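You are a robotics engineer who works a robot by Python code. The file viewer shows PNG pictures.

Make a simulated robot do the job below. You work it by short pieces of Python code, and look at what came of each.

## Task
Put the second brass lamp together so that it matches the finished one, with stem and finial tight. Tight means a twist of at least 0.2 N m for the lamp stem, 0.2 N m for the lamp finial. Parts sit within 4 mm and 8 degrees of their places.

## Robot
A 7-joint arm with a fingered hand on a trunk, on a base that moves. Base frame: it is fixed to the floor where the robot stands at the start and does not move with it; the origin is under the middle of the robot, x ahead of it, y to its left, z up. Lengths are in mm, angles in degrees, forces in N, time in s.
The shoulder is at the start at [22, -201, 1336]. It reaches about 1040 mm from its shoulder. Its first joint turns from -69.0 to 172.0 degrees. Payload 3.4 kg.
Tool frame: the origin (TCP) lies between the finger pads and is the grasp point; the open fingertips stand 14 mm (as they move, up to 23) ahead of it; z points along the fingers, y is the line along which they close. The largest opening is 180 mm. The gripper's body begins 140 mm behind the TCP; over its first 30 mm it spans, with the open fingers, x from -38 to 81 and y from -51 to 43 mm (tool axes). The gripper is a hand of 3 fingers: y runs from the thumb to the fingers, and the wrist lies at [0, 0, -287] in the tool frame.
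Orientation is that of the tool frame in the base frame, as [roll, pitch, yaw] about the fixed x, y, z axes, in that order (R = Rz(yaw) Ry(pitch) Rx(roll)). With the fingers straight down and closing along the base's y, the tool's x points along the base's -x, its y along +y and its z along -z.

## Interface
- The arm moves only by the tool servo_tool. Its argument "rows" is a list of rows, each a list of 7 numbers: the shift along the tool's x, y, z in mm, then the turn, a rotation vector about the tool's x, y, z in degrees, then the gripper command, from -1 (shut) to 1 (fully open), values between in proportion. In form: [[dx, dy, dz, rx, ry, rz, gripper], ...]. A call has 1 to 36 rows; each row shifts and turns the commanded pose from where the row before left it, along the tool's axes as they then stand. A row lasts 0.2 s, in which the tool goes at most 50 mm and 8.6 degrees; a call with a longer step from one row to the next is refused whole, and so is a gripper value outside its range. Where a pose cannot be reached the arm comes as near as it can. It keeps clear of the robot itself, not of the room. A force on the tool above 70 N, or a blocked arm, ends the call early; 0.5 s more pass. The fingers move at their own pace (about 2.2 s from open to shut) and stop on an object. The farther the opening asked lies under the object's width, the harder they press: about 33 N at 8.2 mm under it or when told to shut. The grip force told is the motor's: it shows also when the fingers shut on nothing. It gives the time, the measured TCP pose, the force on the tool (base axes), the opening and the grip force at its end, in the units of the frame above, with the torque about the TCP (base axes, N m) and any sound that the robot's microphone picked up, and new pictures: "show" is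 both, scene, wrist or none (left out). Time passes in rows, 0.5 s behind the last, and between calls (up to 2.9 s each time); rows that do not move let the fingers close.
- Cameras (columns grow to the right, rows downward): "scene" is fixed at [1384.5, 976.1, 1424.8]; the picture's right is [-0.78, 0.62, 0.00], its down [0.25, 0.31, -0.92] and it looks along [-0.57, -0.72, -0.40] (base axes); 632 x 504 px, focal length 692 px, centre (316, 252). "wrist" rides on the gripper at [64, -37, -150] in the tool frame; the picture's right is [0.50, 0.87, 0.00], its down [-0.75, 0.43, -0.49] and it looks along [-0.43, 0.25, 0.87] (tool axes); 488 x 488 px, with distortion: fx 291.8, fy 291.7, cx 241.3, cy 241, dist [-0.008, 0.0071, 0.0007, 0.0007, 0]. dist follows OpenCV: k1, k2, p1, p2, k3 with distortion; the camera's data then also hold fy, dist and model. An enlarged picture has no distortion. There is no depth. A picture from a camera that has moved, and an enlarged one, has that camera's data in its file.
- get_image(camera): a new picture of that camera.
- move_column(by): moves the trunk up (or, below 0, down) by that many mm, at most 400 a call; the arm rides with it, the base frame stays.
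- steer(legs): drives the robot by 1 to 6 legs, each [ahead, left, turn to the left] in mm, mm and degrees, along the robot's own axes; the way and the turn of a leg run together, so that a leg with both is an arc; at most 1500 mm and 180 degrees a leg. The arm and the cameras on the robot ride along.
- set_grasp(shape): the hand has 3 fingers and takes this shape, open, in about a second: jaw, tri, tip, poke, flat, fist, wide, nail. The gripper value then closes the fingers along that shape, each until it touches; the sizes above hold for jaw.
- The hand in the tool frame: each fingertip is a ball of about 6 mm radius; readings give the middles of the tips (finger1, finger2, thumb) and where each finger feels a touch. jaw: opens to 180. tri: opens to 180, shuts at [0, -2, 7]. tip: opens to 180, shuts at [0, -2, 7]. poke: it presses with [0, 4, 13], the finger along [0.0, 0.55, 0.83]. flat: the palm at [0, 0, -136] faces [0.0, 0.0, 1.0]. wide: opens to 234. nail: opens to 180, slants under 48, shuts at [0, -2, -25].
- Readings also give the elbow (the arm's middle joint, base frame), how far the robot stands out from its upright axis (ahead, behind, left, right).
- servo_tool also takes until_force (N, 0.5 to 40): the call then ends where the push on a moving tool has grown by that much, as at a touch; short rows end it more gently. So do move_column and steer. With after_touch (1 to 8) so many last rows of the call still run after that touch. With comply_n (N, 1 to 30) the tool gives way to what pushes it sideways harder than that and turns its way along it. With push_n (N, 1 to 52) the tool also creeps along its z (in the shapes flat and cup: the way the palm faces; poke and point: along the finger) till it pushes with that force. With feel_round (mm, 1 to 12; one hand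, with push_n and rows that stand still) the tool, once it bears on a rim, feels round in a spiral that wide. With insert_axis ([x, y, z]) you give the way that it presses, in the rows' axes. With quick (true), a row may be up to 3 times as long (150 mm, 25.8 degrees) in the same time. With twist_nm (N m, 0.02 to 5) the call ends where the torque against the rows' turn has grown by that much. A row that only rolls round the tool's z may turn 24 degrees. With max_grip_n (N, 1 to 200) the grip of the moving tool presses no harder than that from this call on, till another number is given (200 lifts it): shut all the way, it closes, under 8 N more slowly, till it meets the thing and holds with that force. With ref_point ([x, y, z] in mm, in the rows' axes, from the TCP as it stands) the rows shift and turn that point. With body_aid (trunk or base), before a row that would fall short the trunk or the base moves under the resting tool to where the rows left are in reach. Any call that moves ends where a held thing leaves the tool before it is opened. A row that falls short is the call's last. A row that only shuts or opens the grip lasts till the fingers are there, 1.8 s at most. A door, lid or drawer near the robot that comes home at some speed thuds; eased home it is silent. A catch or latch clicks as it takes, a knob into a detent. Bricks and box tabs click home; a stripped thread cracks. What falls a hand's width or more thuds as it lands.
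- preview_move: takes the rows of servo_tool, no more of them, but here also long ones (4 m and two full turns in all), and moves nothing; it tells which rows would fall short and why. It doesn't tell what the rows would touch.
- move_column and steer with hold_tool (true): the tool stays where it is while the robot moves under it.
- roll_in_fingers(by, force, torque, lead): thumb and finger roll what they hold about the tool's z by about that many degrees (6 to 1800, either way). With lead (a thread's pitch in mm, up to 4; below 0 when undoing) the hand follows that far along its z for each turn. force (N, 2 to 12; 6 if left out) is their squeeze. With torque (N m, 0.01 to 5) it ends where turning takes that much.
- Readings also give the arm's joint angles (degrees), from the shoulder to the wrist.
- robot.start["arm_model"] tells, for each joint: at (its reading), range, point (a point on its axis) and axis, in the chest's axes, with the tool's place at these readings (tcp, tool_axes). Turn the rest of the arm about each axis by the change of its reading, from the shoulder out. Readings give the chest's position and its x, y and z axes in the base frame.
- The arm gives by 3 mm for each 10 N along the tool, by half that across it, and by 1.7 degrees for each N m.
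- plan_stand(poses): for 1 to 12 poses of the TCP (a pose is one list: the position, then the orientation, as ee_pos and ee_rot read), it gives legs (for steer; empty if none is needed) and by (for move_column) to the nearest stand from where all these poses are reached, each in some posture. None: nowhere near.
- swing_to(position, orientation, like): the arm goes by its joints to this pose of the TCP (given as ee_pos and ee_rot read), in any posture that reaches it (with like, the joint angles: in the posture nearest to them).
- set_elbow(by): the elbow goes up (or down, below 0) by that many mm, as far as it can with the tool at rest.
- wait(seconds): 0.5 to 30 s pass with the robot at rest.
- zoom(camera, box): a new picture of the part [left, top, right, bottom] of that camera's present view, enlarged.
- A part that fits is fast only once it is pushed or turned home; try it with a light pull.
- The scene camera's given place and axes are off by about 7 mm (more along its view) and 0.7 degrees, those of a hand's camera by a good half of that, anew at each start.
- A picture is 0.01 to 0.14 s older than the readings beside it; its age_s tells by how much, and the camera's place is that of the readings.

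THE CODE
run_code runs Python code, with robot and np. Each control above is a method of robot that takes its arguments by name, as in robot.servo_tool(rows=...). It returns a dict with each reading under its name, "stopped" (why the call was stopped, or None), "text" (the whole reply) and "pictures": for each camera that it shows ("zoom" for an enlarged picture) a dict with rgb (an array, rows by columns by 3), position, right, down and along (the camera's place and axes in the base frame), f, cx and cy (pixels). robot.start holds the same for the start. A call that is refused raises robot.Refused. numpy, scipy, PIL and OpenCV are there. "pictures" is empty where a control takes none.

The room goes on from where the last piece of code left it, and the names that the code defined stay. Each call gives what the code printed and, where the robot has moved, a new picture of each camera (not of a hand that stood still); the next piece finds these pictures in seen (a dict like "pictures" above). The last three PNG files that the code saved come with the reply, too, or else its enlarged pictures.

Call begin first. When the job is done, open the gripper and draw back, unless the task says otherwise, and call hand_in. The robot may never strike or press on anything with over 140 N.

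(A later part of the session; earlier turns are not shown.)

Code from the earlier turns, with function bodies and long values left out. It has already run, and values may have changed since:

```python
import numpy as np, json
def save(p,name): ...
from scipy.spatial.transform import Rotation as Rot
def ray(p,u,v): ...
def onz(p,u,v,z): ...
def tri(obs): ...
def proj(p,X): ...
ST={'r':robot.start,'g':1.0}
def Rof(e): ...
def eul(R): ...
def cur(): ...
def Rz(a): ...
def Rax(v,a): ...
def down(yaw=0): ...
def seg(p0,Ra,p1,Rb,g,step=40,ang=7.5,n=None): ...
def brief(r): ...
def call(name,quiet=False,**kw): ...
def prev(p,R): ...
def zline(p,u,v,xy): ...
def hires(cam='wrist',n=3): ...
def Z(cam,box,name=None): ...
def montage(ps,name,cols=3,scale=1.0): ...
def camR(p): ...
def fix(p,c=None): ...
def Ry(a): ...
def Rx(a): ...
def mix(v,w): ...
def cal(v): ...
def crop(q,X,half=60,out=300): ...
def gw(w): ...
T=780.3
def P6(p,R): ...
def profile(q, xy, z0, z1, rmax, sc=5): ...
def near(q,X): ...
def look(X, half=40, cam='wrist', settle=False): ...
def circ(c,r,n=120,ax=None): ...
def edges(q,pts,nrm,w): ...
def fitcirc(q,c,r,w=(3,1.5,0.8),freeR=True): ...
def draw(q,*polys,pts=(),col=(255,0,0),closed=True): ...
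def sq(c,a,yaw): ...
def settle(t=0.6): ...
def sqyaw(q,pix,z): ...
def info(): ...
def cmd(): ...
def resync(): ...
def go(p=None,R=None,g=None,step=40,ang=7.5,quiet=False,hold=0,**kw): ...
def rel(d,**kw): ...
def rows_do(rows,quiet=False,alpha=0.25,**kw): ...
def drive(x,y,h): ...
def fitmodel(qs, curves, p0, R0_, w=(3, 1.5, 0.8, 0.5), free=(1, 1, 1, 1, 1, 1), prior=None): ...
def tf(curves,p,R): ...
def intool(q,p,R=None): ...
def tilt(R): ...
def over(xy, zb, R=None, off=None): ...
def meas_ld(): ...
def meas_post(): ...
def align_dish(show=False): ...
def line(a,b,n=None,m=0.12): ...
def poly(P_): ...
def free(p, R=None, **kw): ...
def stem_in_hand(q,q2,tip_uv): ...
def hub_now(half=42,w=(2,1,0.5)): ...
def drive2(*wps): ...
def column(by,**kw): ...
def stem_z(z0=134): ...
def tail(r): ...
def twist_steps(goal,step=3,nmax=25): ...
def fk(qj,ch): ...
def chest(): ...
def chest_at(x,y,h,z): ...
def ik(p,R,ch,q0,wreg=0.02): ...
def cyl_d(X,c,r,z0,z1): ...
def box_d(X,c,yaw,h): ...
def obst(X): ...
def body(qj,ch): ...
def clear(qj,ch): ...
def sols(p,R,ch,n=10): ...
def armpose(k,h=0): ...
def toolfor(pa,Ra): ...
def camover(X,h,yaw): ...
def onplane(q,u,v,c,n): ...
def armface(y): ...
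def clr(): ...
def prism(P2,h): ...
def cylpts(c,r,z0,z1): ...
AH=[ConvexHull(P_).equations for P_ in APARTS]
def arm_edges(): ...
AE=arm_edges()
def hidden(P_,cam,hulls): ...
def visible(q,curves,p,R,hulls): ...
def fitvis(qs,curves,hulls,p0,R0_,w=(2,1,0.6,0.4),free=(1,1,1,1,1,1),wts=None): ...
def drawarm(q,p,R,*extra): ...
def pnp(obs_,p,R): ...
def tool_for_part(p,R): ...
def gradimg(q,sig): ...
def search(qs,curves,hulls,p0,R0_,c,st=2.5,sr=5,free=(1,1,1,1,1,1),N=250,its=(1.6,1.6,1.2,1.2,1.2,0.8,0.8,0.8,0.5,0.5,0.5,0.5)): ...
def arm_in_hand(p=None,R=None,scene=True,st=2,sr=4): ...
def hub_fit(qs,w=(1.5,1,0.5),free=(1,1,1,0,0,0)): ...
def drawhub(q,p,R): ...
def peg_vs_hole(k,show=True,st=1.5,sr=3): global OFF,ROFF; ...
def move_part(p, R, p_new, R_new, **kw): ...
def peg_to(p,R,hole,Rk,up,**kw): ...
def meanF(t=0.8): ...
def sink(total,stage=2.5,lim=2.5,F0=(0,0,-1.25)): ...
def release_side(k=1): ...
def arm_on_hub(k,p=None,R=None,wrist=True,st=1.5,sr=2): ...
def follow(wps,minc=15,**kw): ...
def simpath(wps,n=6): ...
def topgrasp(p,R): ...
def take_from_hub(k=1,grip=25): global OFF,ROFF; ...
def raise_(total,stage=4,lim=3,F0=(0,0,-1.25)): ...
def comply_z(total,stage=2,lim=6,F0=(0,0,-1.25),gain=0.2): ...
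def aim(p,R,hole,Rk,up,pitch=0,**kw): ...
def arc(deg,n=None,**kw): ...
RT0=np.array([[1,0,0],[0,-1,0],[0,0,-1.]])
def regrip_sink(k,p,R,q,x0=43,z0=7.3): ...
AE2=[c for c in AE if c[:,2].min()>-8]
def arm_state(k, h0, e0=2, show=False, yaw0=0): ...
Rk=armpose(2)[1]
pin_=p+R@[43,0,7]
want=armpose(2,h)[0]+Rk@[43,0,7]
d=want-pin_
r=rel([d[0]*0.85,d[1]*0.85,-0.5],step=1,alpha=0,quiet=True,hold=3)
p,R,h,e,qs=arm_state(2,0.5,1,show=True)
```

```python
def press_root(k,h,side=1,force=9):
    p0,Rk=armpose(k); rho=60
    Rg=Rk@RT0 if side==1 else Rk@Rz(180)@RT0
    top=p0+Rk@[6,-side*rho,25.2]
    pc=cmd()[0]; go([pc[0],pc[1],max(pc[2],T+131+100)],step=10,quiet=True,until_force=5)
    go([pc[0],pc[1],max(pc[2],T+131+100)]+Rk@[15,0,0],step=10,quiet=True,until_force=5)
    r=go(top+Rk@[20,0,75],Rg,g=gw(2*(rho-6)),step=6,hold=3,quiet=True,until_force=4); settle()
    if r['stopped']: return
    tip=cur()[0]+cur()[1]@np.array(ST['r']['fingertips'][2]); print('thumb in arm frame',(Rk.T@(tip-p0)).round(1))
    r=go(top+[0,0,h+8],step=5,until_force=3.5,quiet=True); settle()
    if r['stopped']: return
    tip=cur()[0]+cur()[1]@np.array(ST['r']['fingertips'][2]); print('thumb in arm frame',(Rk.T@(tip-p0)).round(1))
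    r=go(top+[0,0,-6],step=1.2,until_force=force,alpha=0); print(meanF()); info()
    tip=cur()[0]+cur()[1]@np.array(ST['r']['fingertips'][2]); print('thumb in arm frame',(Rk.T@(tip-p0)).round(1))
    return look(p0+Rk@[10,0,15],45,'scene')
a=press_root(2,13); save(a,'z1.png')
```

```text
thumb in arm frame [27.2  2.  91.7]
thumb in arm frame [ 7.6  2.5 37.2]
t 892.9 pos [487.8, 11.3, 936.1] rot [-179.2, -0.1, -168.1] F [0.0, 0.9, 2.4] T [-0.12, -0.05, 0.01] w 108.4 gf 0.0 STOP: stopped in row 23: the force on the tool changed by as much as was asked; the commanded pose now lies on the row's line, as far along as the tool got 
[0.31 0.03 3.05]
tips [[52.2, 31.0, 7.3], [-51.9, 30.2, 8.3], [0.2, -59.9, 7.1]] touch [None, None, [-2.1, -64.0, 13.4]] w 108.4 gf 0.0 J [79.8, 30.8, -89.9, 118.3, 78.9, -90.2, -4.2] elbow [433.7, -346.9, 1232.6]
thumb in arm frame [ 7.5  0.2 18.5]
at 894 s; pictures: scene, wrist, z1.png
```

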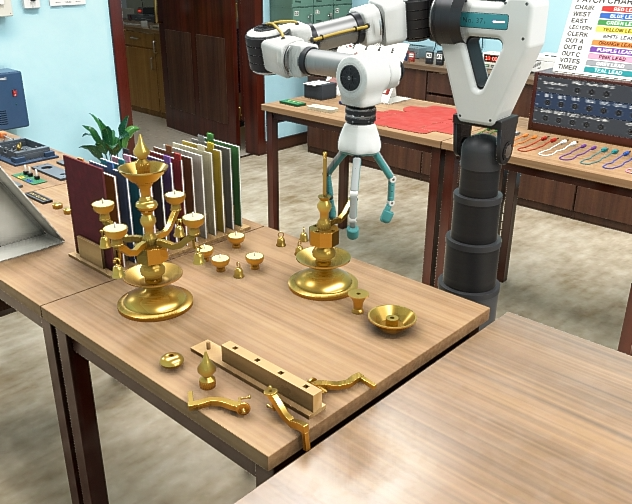

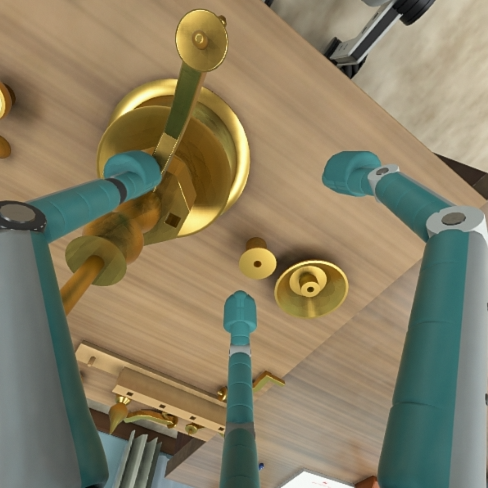

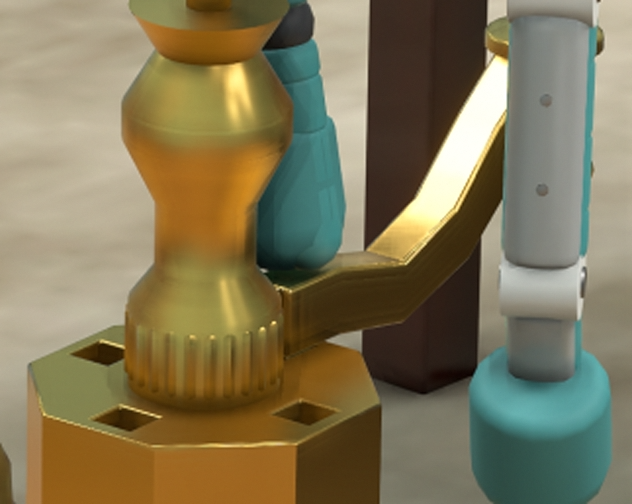

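```python
def leave_root(k):
    Rk=armpose(k)[1]; go(cmd()[0]+Rk@[3,0,20],step=4,quiet=True); return go(cmd()[0]+Rk@[15,0,60],step=8,quiet=True,until_force=5)
leave_root(2); settle(); p,R,h,e,qs=arm_state(2,0.5,1,show=True)
go([480,40,1130],down(0),step=20,quiet=True,g=gw(60)); column(90)
free([500,-20,1170],down(-40))
ok=drive2((0,-70,10),(0,-70,60),(140,-20,60)); info(); print(clr())
```

```text
arm [1.1 0.4 0.2] [0.2 0.6 0.4] (626, 713)
column [-496.0, 46.0] [478.8, 39.6, 1218.3] None
t 906.2 pos [500.2, -19.3, 1171.4] rot [-179.9, 0.1, 140.0] F [1.1, -0.8, -0.2] T [0.02, -0.02, 0.01] w 59.3 gf 0.1   
robot [140.1, -17.4, 59.9] tcp [437.8, 371.0, 1169.4] elbow [658.2, 86.6, 1413.4]
tips [[31.4, 18.2, 7.1], [-31.5, 18.2, 7.9], [-0.2, -36.3, 7.0]] touch None w 59.3 gf 0.1 J [93.6, 35.3, -82.7, 119.2, 96.8, -97.0, 44.4] elbow [658.2, 86.6, 1413.4]
(268, 'lamp')
at 917 s; pictures: scene, wrist, z1.png
```

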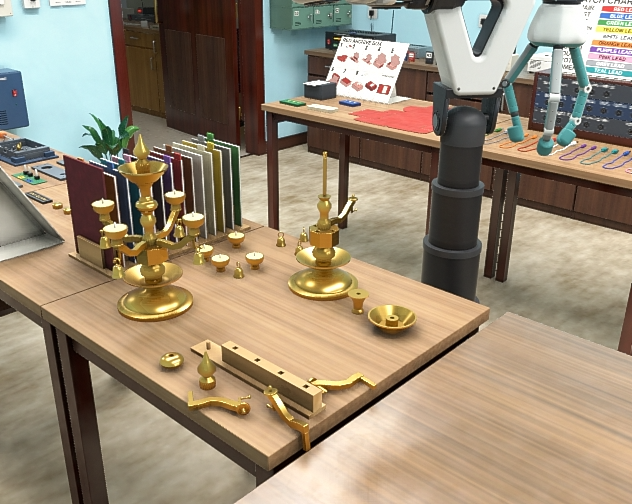

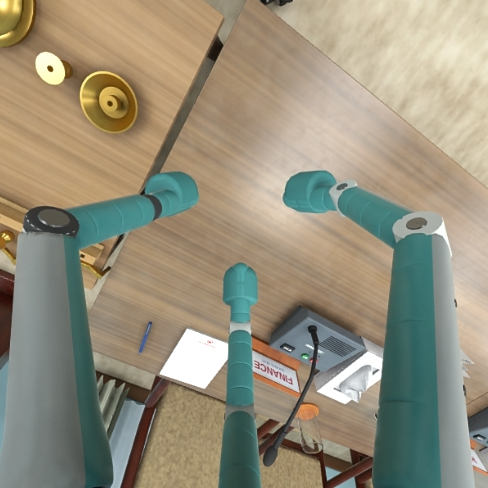

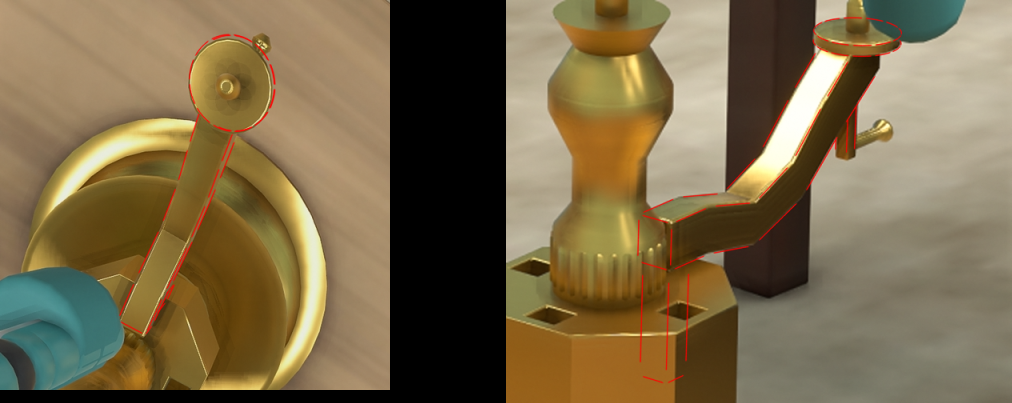

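```python
free([600,250,1150],down(-10),g=1); column(-110)
free([800,230,960],down(-30)); info(); print(clr())
G1=[look([745,268,T+8],70),look([868,290,T+20],70),look([935,190,T+8],70)]
G2=[look([745,268,T+8],60,'scene'),look([868,290,T+10],60,'scene'),look([935,190,T+8],60,'scene')]
montage(G1,'z1.png'); montage(G2,'z2.png',scale=0.8)
```

```text
t 922.0 pos [601.4, 250.0, 1151.6] rot [-179.8, 0.0, 170.1] F [1.2, 0.2, 0.7] T [0.0, -0.02, -0.01] w 179.9 gf 0.0   
column [-384.0, 158.0] [602.8, 249.8, 1039.6] None
t 927.9 pos [800.7, 229.9, 959.9] rot [179.9, -0.1, 149.5] F [0.2, -0.6, 0.2] T [-0.03, 0.0, 0.01] w 179.9 gf 0.0   
tips [[83.1, 48.2, 8.7], [-83.8, 47.6, 6.9], [0.3, -96.9, 7.5]] touch None w 179.9 gf 0.0 J [67.0, 67.4, -63.0, 101.4, 81.6, -96.0, 31.9] elbow [705.2, -125.8, 1218.0]
(80, 'fin')
at 928 s; pictures: scene, wrist, z1.png, z2.png
```

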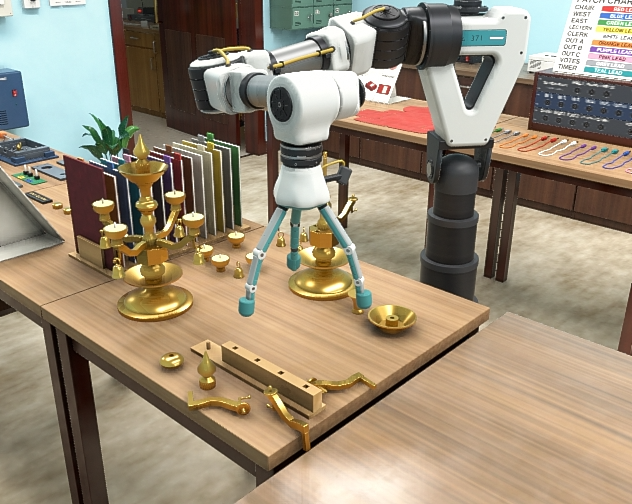

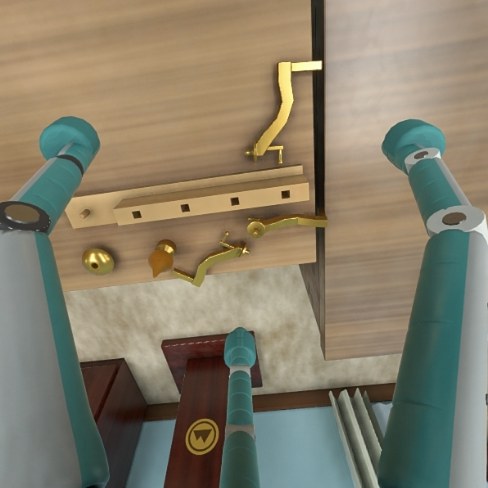

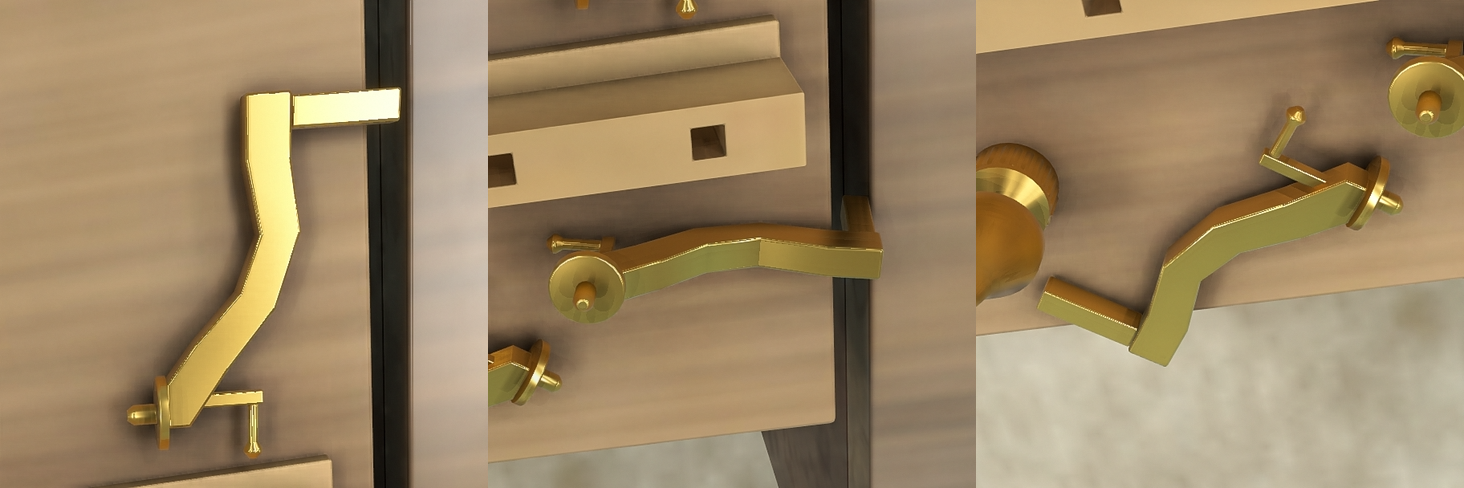

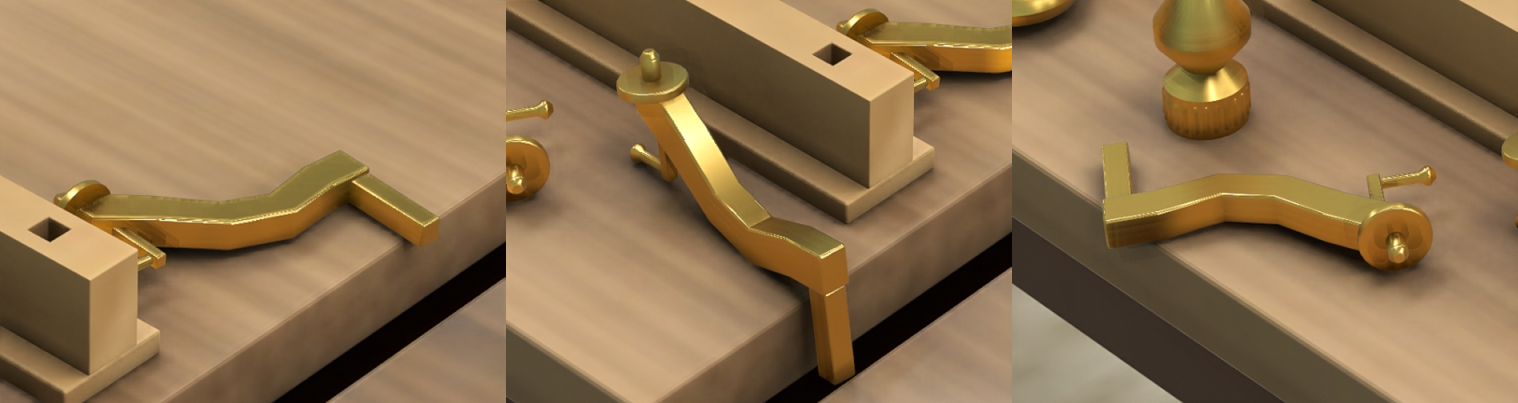

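```python
A_=(-4.8,5,12.2);J_=(-4.8,5,0);PTIP=(-4,4,-30);BALL=(90.1,0,9.7);PIN=(77.7,0,48);F_=(80.7,5,29.7)
def S(u,v,o): return ((u-o)/0.8,v/0.8)
ly=lambda az: Rz(az)@np.array([[1,0,0],[0,0,-1],[0,1,0.]])
ARM={}
ARM[3]=pnp([(G1[0],A_,(245,96)),(G1[0],J_,(290,93)),(G1[0],PTIP,(400,88)),(G1[0],F_,(190,427)),(G1[0],BALL,(254,449)),(G1[0],PIN,(127,414)),(G2[0],A_,S(341,150,0)),(G2[0],PTIP,S(438,217,0)),(G2[0],PIN,S(56,199,0))],np.array([710,275,785.]),ly(0))
ARM[2]=pnp([(G1[1],(-4.8,-5,12.2),(394,249)),(G1[1],A_,(393,278)),(G1[1],PIN,(95,303)),(G1[1],BALL,(68,243)),(G2[1],A_,S(821,256,506)),(G2[1],PIN,S(650,50,506)),(G2[1],BALL,S(638,152,506)),(G2[1],PTIP,S(834,383,506))],np.array([870,335,785.]),Rz(-90))
ARM[1]=pnp([(G1[2],A_,(190,366)),(G1[2],J_,(153,349)),(G1[2],PTIP,(62,308)),(G1[2],BALL,(320,114)),(G1[2],PIN,(426,208)),(G2[2],A_,S(1106,222,1012)),(G2[2],PTIP,S(1102,145,1012)),(G2[2],BALL,S(1428,175,1012)),(G2[2],PIN,S(1398,254,1012))],np.array([970,160,785.]),ly(150))
ims=[]
for k_,i in [(3,0),(2,1),(1,2)]:
    p,R,n=fitvis([G1[i],G2[i]],AE,AH,*ARM[k_],w=(1.2,0.7,0.4)); ARM[k_]=(p,R); print(k_,p.round(1),'X',R[:,0].round(3),'Y',R[:,1].round(3),n); ims.append(drawarm(G1[i],p,R))
montage(ims,'z1.png',scale=0.8)
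```

```text
pnp rms 0.37
pnp rms 0.41
pnp rms 0.49
3 [712.2 278.2 785.2] X [0.997 0.063 0.048] Y [-0.051  0.044  0.998] (694, 986)
2 [874.1 330.6 787.9] X [ 0.019 -0.987 -0.16 ] Y [1.    0.018 0.009] (814, 949)
1 [968.1 163.2 784.6] X [-0.89   0.451  0.076] Y [ 0.057 -0.054  0.997] (780, 1013)
at 928 s; pictures: z1.png
```

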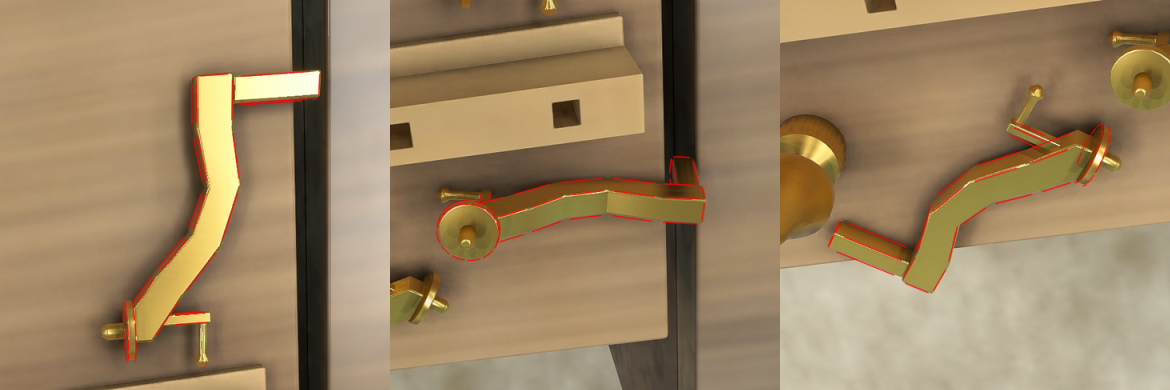

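```python
r=call('set_elbow',by=70); settle(); resync()
p2,R2=ARM[2]
def grasp2(p,R): Rg=R@Ry(-6)@Rx(-6)@RT0; return p+R@[42,-4.3,7.3]-Rg[:,2]*7,Rg
pg,Rg=grasp2(p2,R2); print(pg,eul(Rg))
ok=follow([([830,270,950],down(30)),(pg-Rg[:,2]*110,Rg)],g=gw(23))
if ok:
    r=go(pg-Rg[:,2]*45,step=6,until_force=3); settle(); print(clr())
    qs=[look(p2+R2@[38,0,10],62),look(p2+R2@[38,0,5],62,'scene')]
    p,R,n=fitvis(qs,AE,AH,p2,R2,w=(1.5,1,0.5),free=(1,1,1,0,0,0),wts=[1,0.4]); print(p-p2,n)
    montage([drawarm(x,p,R) for x in qs],'z1.png',cols=2)
```

```text
t 929.6 pos [799.0, 229.3, 961.0] rot [179.9, -0.1, 149.5] F [-0.2, -0.8, 0.0] T [0.04, 0.01, 0.05] w 179.9 gf 0.0   
[871.26814354 287.52409842 795.29043729] [174.48949049   3.19985371 -88.92701891]
sim end [  86.   55.  -95.   65.   98.  -79. -112.] ik err 0.1 worst (132, 'fin')
t 937.4 pos [879.7, 282.0, 903.7] rot [174.5, 3.2, -89.0] F [-0.4, 0.1, 0.3] T [-0.01, 0.01, 0.0] w 23.5 gf 0.1   
[86.9, 55.6, -95.7, 68.4, 97.2, -79.3, -109.5] (133, 'lamp')
t 940.6 pos [875.3, 285.3, 840.9] rot [174.5, 3.2, -89.0] F [-0.4, 0.1, -0.5] T [-0.01, -0.01, 0.0] w 23.5 gf 0.0   
(119, 'lamp')
[ 0.00058894 -0.05416116  0.03573956] (627, 731)
at 941 s; pictures: scene, wrist, z1.png
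```

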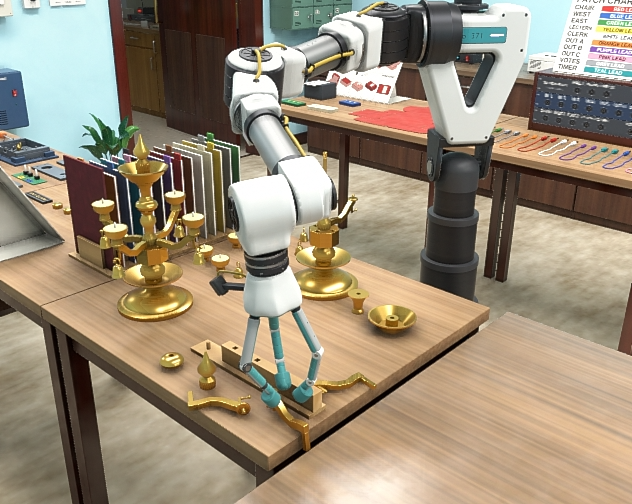

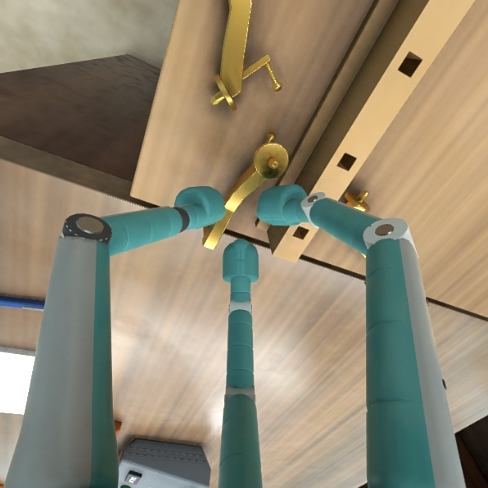

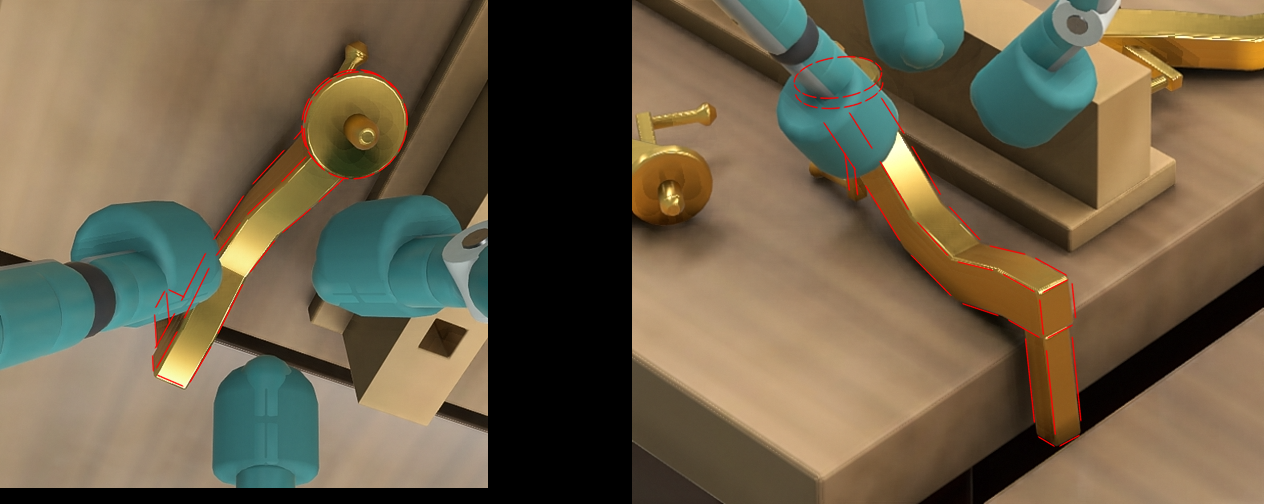

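```python
pg,Rg=grasp2(p,R); d=pg-qs[0]['tool'][0]; print(d)
r=go(cmd()[0]+d-Rg[:,2]*12,step=3,until_force=3,alpha=0)
if not r['stopped']:
    r=go(cmd()[0]+Rg[:,2]*12,step=1,until_force=3,alpha=0); settle(); info()
    if r['stopped']: rel([0,0,0.6],quiet=True,alpha=0)
    print('tcp in arm',(R.T@(cur()[0]-p)).round(1))
    if (R.T@(cur()[0]-p))[2]<17:
        r=go(g=gw(18),hold=3,quiet=True); r=go(g=gw(9),hold=5,quiet=True,max_grip_n=14); print(r['mean force']); info()
        pt,Rt=cur(); OFF,ROFF=Rt.T@(p-pt),Rt.T@R
        r=go(cmd()[0]+[2,0,12],step=1.5,until_force=5,alpha=0); r=go(cmd()[0]+[6,0,45],step=4,until_force=5); settle(); info()
        p,R,o,Ro,qs=arm_in_hand(st=2,sr=4); OFF,ROFF=o,Ro; montage([drawarm(x,p,R) for x in qs],'z1.png')
```

```text
[ -4.03881592   1.62791375 -45.20791738]
t 944.1 pos [872.8, 287.2, 806.6] rot [174.5, 3.2, -89.0] F [0.4, 0.7, 0.3] T [0.02, -0.03, 0.0] w 23.7 gf 0.0   
t 946.9 pos [872.1, 286.5, 794.9] rot [174.5, 3.2, -89.0] F [-0.1, 0.5, 2.9] T [-0.01, -0.05, -0.03] w 23.7 gf 0.1   
tips [[14.6, 8.9, 7.0], [-15.1, 9.1, 6.9], [-0.2, -16.9, 7.4]] touch [None, None, [3.9, -18.9, 14.0]] w 23.7 gf 0.2 J [76.8, 50.6, -96.2, 61.4, 96.5, -69.4, -112.2] elbow [694.0, -8.6, 1210.7]
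tcp in arm [42.3 -2.7 13.9]
[0.04, -0.1, 0.19]
tips [[3.1, 5.7, 4.2], [-5.1, 4.3, 4.8], [0.5, -12.9, 5.6]] touch [[2.2, 3.3, 3.9], [-3.0, 3.1, 4.4], [0.0, -9.4, 4.6]] w 16.4 gf 14.3 J [76.7, 50.7, -96.2, 61.5, 96.5, -69.3, -112.2] elbow [694.5, -12.8, 1208.5]
t 952.9 pos [874.1, 287.4, 806.1] rot [174.5, 3.2, -89.0] F [-0.5, -0.1, -1.5] T [0.01, -0.01, 0.02] w 15.3 gf 14.1   
t 955.9 pos [879.2, 287.7, 851.6] rot [174.4, 3.2, -89.0] F [-0.6, -0.2, -0.6] T [0.03, 0.0, 0.03] w 15.4 gf 13.9   
tips [[3.4, 5.3, 4.4], [-6.2, 4.2, 5.4], [-0.2, -12.9, 5.9]] touch [None, [-4.2, 2.0, 5.5], [-0.3, -8.3, 4.9]] w 15.4 gf 14.1 J [82.0, 53.0, -96.0, 64.6, 96.9, -74.5, -111.1] elbow [699.8, -23.3, 1235.9]
in hand [43.2 -4.5 12.3] rot vs nominal [-30.8 112.5 115.9] world [ -8.4   6.1 -95.6] (740, 826)
at 956 s; pictures: scene, wrist, z1.png
```

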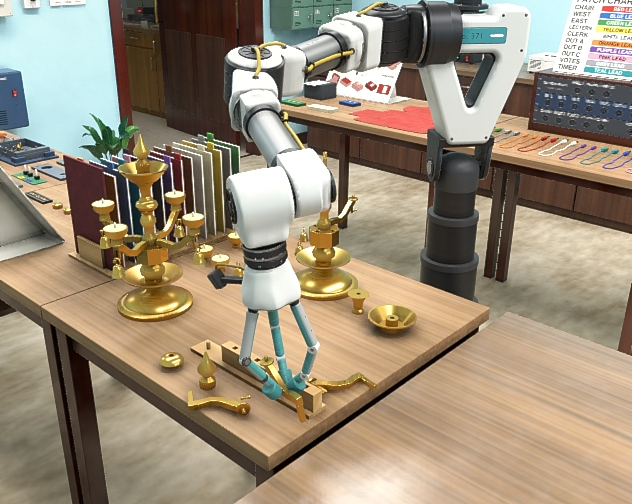

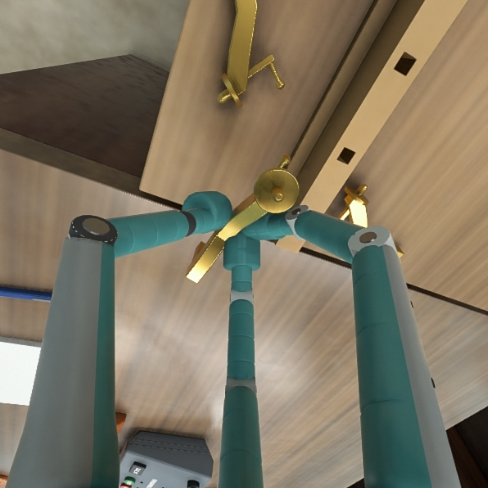

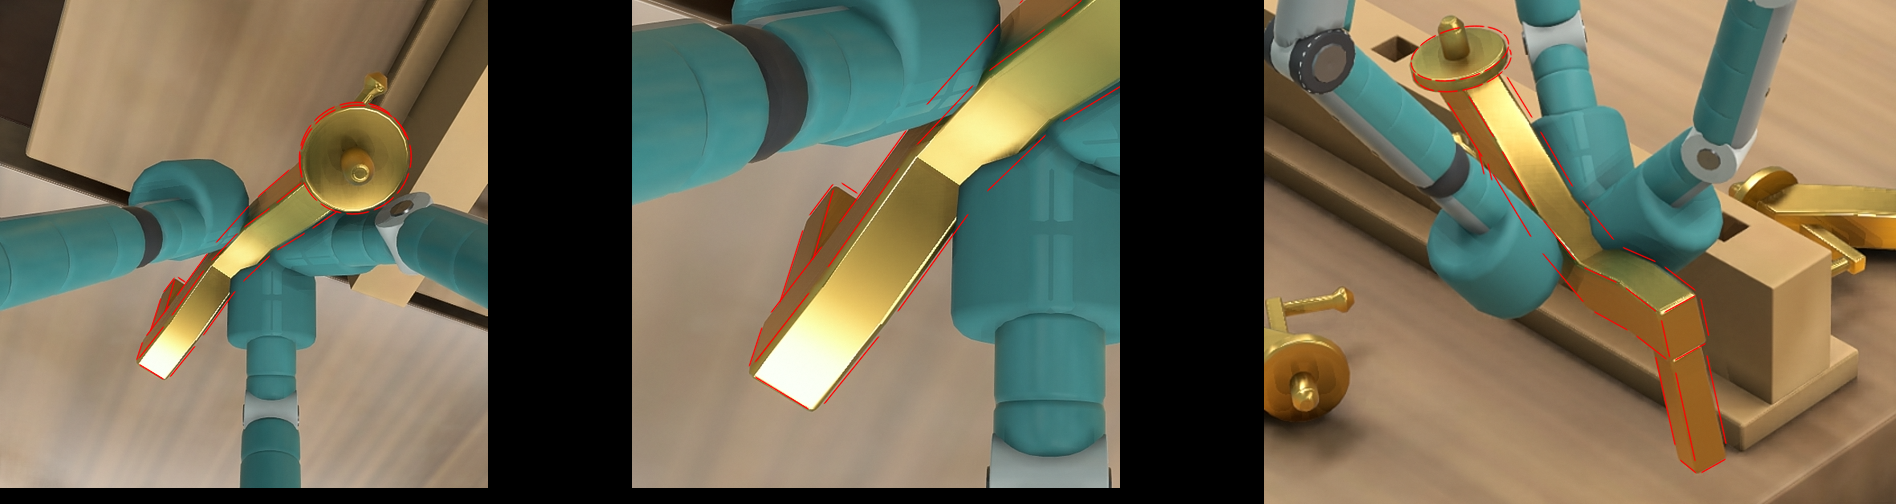

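```python
def to_near():
    ok=drive2((0,-70,60),(0,-70,10),(5,-45,10)); return ok
def to_far():
    ok=drive2((0,-70,10),(0,-70,60),(140,-20,60)); return ok
Rl=Rz(-80)@ROFF.T
go(cmd()[0]+[0,0,80],Rl,step=10,ang=2,quiet=True); column(60)
ok=follow([([720,290,1080],Rz(20)@Rl),([600,280,1170],Rz(45)@Rl)])
if ok: ok=to_near(); info(); print(clr())
```

```text
column [-441.0, 101.0] [879.0, 286.9, 991.4] None
sim end [  85.   56.  -64.  123.   96. -112. -115.] ik err 0.0 worst (141, 'fin')
t 967.2 pos [599.0, 280.2, 1170.8] rot [-178.0, -3.7, -28.8] F [-0.6, 0.2, 0.0] T [-0.03, -0.02, 0.0] w 15.9 gf 14.1   
[96.4, 56.9, -77.0, 122.8, 99.0, -106.0, -114.5] (217, 'lamp')
robot [7.2, -37.8, 9.1] tcp [535.4, -210.9, 1169.4] elbow [344.4, -496.0, 1365.2]
tips [[1.6, 5.7, 4.3], [-5.7, 5.1, 5.3], [-0.3, -12.3, 5.5]] touch [None, None, [-1.7, -8.3, 5.0]] w 15.9 gf 13.6 J [96.3, 56.7, -77.0, 122.9, 99.0, -106.1, -114.2] elbow [344.4, -496.0, 1365.2]
(250, 'lamp')
at 979 s; pictures: scene, wrist
```

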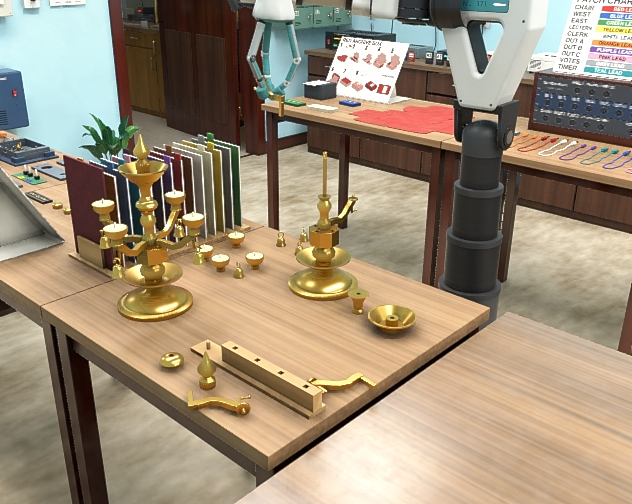

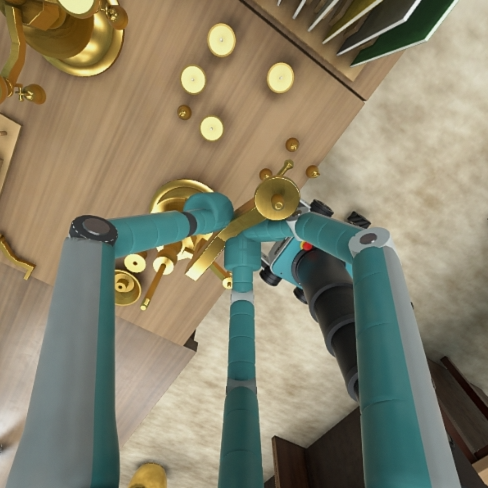

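```python
k=3; Rk=armpose(k)[1]
ph,Rh_=tool_for_part(*armpose(k,45))
free([560,-190,1120],Rh_); free(ph+Rk@[70,0,30],Rh_,step=15); print(clr())
p,R,o,Ro,qs=arm_in_hand(st=1.5,sr=3); OFF,ROFF=o,Ro
ph,Rh_=tool_for_part(*armpose(k,42)); print('tool z in hole frame',(Rk.T@Rh_)[:,2])
r=go(ph+Rk@[12,0,0],Rh_,step=4,until_force=3); settle()
p,R,hole,Rk=peg_vs_hole(k,st=1,sr=2)
```

```text
!! off by [-1.9  7.5  1.8]
t 981.2 pos [559.2, -187.4, 1121.2] rot [-177.7, -3.9, -72.0] F [-0.1, -0.4, -1.2] T [-0.03, 0.0, 0.0] w 15.9 gf 13.8   
t 985.1 pos [552.3, -172.5, 998.8] rot [-177.9, -3.9, -72.0] F [0.0, -0.3, -1.1] T [-0.04, -0.01, 0.0] w 15.9 gf 13.9   
(87, 'lamp')
in hand [44.6 -3.5 13.1] rot vs nominal [-28.4 109.  114.4] world [ -0.1  -3.8 -80.1] (737, 845)
tool z in hole frame [-0.00391046  0.04747224 -0.9988649 ]
t 989.1 pos [541.8, -117.6, 966.1] rot [-177.2, -0.6, -70.5] F [-0.2, 0.7, -1.5] T [-0.05, 0.02, 0.0] w 15.9 gf 13.9   
in hand [44.3 -3.6 12.4] rot vs nominal [-28.1 109.1 114.4] world [  0.3  -0.5 -78.4] (753, 868)
hub [ 0.08  0.01 -0.15] (471, 511) tip-hole (radial,tang,up) [10.51  0.56 12.4 ] rot err [ 0.3 -0.5 -0.2]
at 990 s; pictures: scene, wrist, z1.png
```

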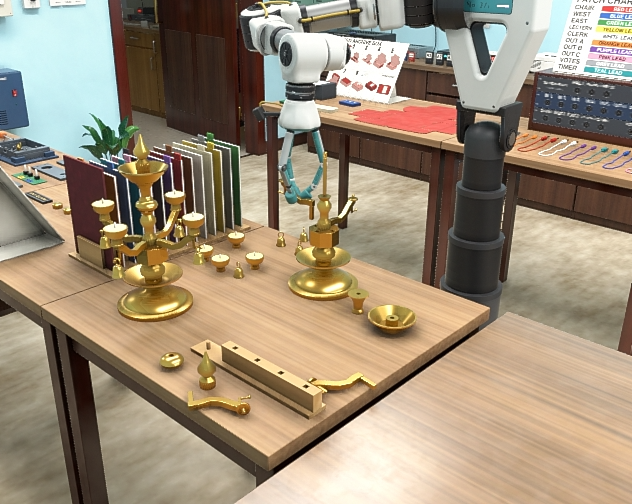

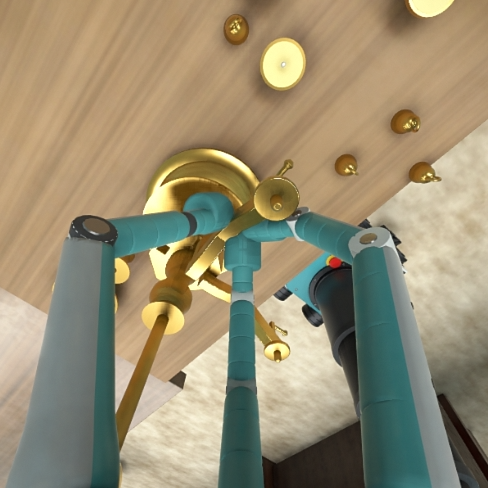

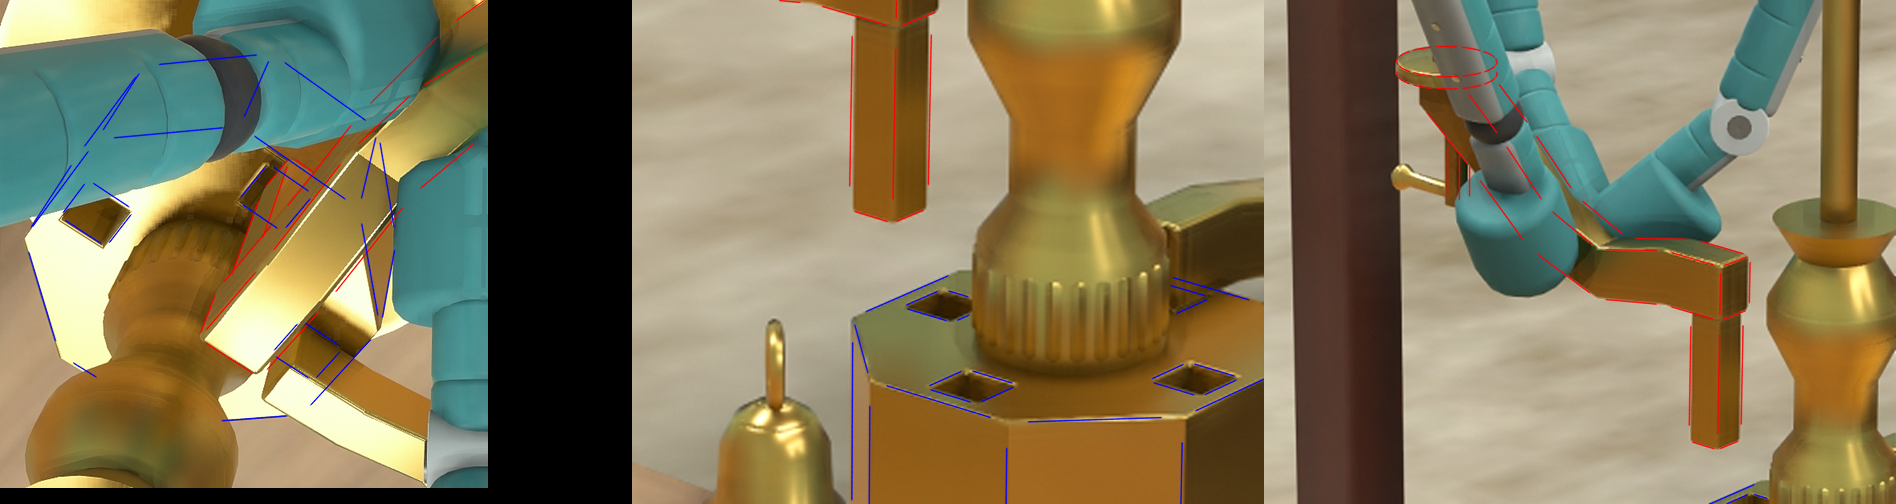

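```python
def centre_and_sink(k,p,R,hole,Rk,pitch=-0.5,depth=31.5,lim=2.0):
    aim(p,R,hole,Rk,6,pitch=pitch); settle(); p,R,hole,Rk=peg_vs_hole(k,show=False,st=0.8,sr=1.5)
    aim(p,R,hole,Rk,3,pitch=pitch); settle(); p,R,hole,Rk=peg_vs_hole(k,show=False,st=0.8,sr=1.5)
    e=hole-(p+R@[0,0,-30]); up=-e[2]
    if np.linalg.norm(e[:2])>0.35: rel([e[0]*0.9,e[1]*0.9,0],quiet=True,alpha=0,hold=1)
    return comply_z(-(up+depth),stage=2.5,lim=lim,gain=0.12)
ok=centre_and_sink(k,p,R,hole,Rk); info()
p,R,hole,Rk=peg_vs_hole(k,st=0.8,sr=1.5)
```

```text
in hand [44.1 -3.6 12.4] rot vs nominal [-28.3 108.8 114.4] world [ -0.3  -0.2 -77.9] (732, 838)
hub [-0.02  0.18  0.04] (424, 447) tip-hole (radial,tang,up) [ 0.82 -0.55  6.03] rot err [-0.3 -0.2  0.2]
in hand [44.7 -3.5 12.7] rot vs nominal [-27.5 110.  113.9] world [  0.9  -0.4 -77.4] (761, 841)
hub [ 0.18 -0.04 -0.2 ] (403, 434) tip-hole (radial,tang,up) [-0.27  0.71  3.52] rot err [ 0.9 -0.4  0.8]
2.5 [-0.   0.1 -0. ] 955.0; 5.0 [-0.   0.1  0. ] 953.1; 7.5 [ 1.  -1.6  1.7] 951.3; 10.0 [ 0.9 -3.6  2.8] 949.2; LIMIT
tips [[3.0, 5.7, 3.9], [-4.9, 5.7, 5.3], [-0.3, -12.3, 5.5]] touch [None, None, [0.1, -9.3, 5.0]] w 16.5 gf 13.8 J [75.8, 47.0, -89.3, 119.9, 73.5, -85.8, -117.1] elbow [380.1, -444.6, 1259.8]
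in hand [43.7 -3.3 12.9] rot vs nominal [-31.8 113.3 114. ] world [  1.5   3.8 -77. ] (755, 837)
hub [ 0.18  0.2  -0.1 ] (462, 506) tip-hole (radial,tang,up) [-0.01  0.4  -2.14] rot err [1.5 3.8 1.1]
at 1004 s; pictures: scene, wrist, z1.png
```

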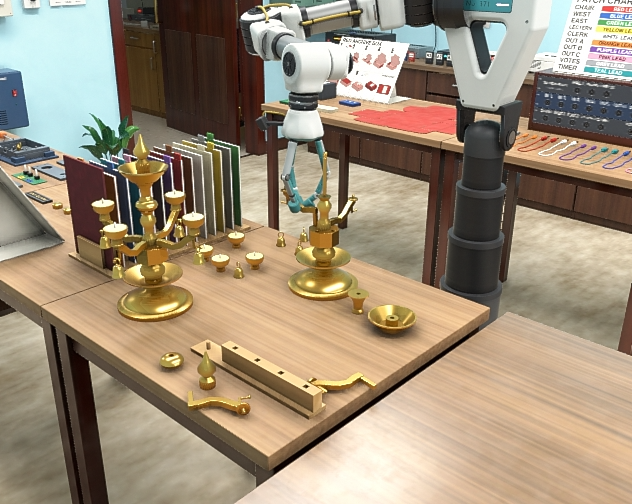

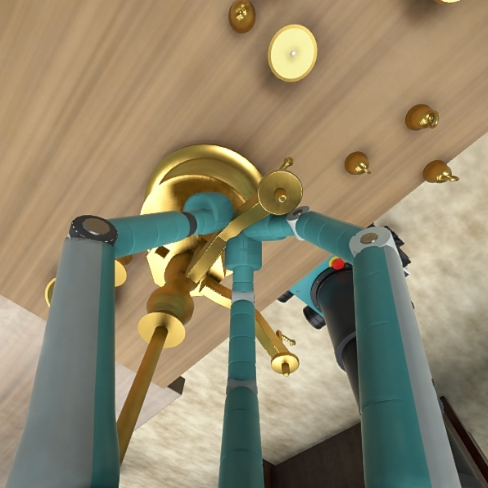

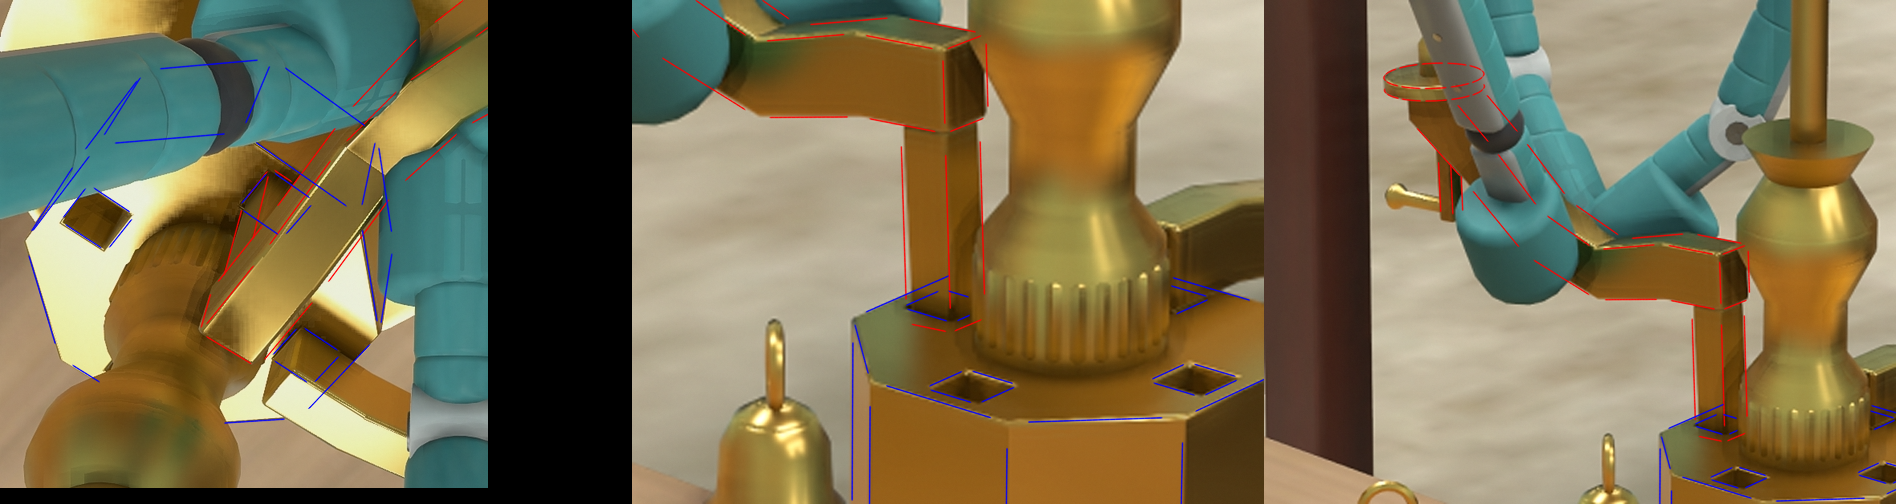

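```python
def peck(total,Rk,stage=2.0,lim=1.3,F0=(0,0,-1.25),tries=5):
    done=0; n=0
    while done<total-0.01:
        s_=min(stage,total-done); r=rel([0,0,-s_],step=1.0,alpha=0,quiet=True,hold=4); done+=s_
        F=Rk.T@(np.array(r['mean force'])-F0); print(round(done,1),F.round(1),end='; ')
        if np.linalg.norm(F)>lim:
            if done>total-3.5 or n>=tries: print('END'); return done
            n+=1; rel([0,0,2.5],step=1.3,alpha=0,quiet=True,hold=1); done-=2.5
            d=np.array([0.45 if F[0]>0.3 else (-0.4 if F[0]<-0.6 else 0),np.clip(F[1]*0.5,-0.5,0.5) if abs(F[1])>0.35 else 0,0])
            go(cmd()[0]+Rk@d,alpha=0,quiet=True,hold=1); print('shift',d[:2].round(2),end='; ')
    print(); return done
go(cmd()[0]+Rk@[-0.3,0,7],step=1.3,alpha=0,quiet=True,hold=2); settle()
p,R,hole,Rk=peg_vs_hole(k,show=False,st=0.8,sr=2)
Rn=Rk@Ry(-1.2); move_part(p,R,hole+Rn@[0,0,30]+Rk@[0.4,0,2],Rn,step=1.2,ang=1.2,alpha=0,hold=1,quiet=True); settle()
p,R,hole,Rk=peg_vs_hole(k,show=False,st=0.8,sr=1.5)
e=hole+Rk@[0.4,0,0]-(p+R@[0,0,-30]); up=-e[2]
if np.linalg.norm(e[:2])>0.35: rel([e[0]*0.9,e[1]*0.9,0],quiet=True,alpha=0,hold=1)
dn=peck(up+31.5,Rk); info()
p,R,hole,Rk=peg_vs_hole(k,st=0.8,sr=1.5)
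```

```text
in hand [44.5 -3.5 12.6] rot vs nominal [-27.3 110.5 114.7] world [  0.6  -0.1 -76.7] (761, 827)
hub [0.76 0.56 0.07] (394, 429) tip-hole (radial,tang,up) [-0.06  0.09  1.38] rot err [ 0.7 -0.1  1.5]
in hand [44.2 -3.5 12.7] rot vs nominal [-27.4 110.7 114.4] world [  0.3  -1.1 -78.4] (750, 823)
hub [0.43 0.38 0.02] (421, 443) tip-hole (radial,tang,up) [-0.11 -0.05  2.27] rot err [ 0.3 -1.1 -0.2]
2.0 [ 0.1 -0.1 -0.1]; 4.0 [-0.5  0.1  0. ]; 6.0 [-0.2 -0.   0.2]; 8.0 [-0.2 -0.1 -0.1]; 10.0 [-0.2 -0.2 -0.1]; 12.0 [-0.6  0.3 -0.2]; 14.0 [-0.3 -0.2  0.2]; 16.0 [-0.2  0.1  0.3]; 18.0 [-0.4 -0.2  0.1]; 20.0 [-0.8 -0.2  0.3]; 22.0 [-0.1 -0.2  0.1]; 24.0 [ 0.2 -0.1  0.1]; 26.0 [-0.2  0.2  1.8]; shift [0 0]; 25.5 [-1.7  1.   1.7]; shift [-0.4  0.5]; 25.0 [ 0.1 -0.   0.1]; 27.0 [0.1 0.1 0. ]; 29.0 [ 0.  -0.1  0.3]; 31.0 [-0.7 -0.2  2.2]; END
tips [[1.6, 6.5, 3.9], [-4.9, 5.7, 5.3], [-0.3, -12.3, 5.5]] touch [None, None, [-0.1, -8.5, 4.8]] w 16.1 gf 14.3 J [74.0, 45.6, -90.2, 117.9, 71.6, -85.5, -115.7] elbow [381.0, -438.8, 1253.5]
in hand [43.5 -3.6 11.7] rot vs nominal [-28.3 112.7 115.7] world [  0.1   1.  -76.8] (643, 711)
hub [-0.06 -0.17 -0.3 ] (611, 626) tip-hole (radial,tang,up) [  0.27   0.53 -25.88] rot err [0.1 1.  1.3]
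at 1047 s; pictures: scene, wrist, z1.png
```

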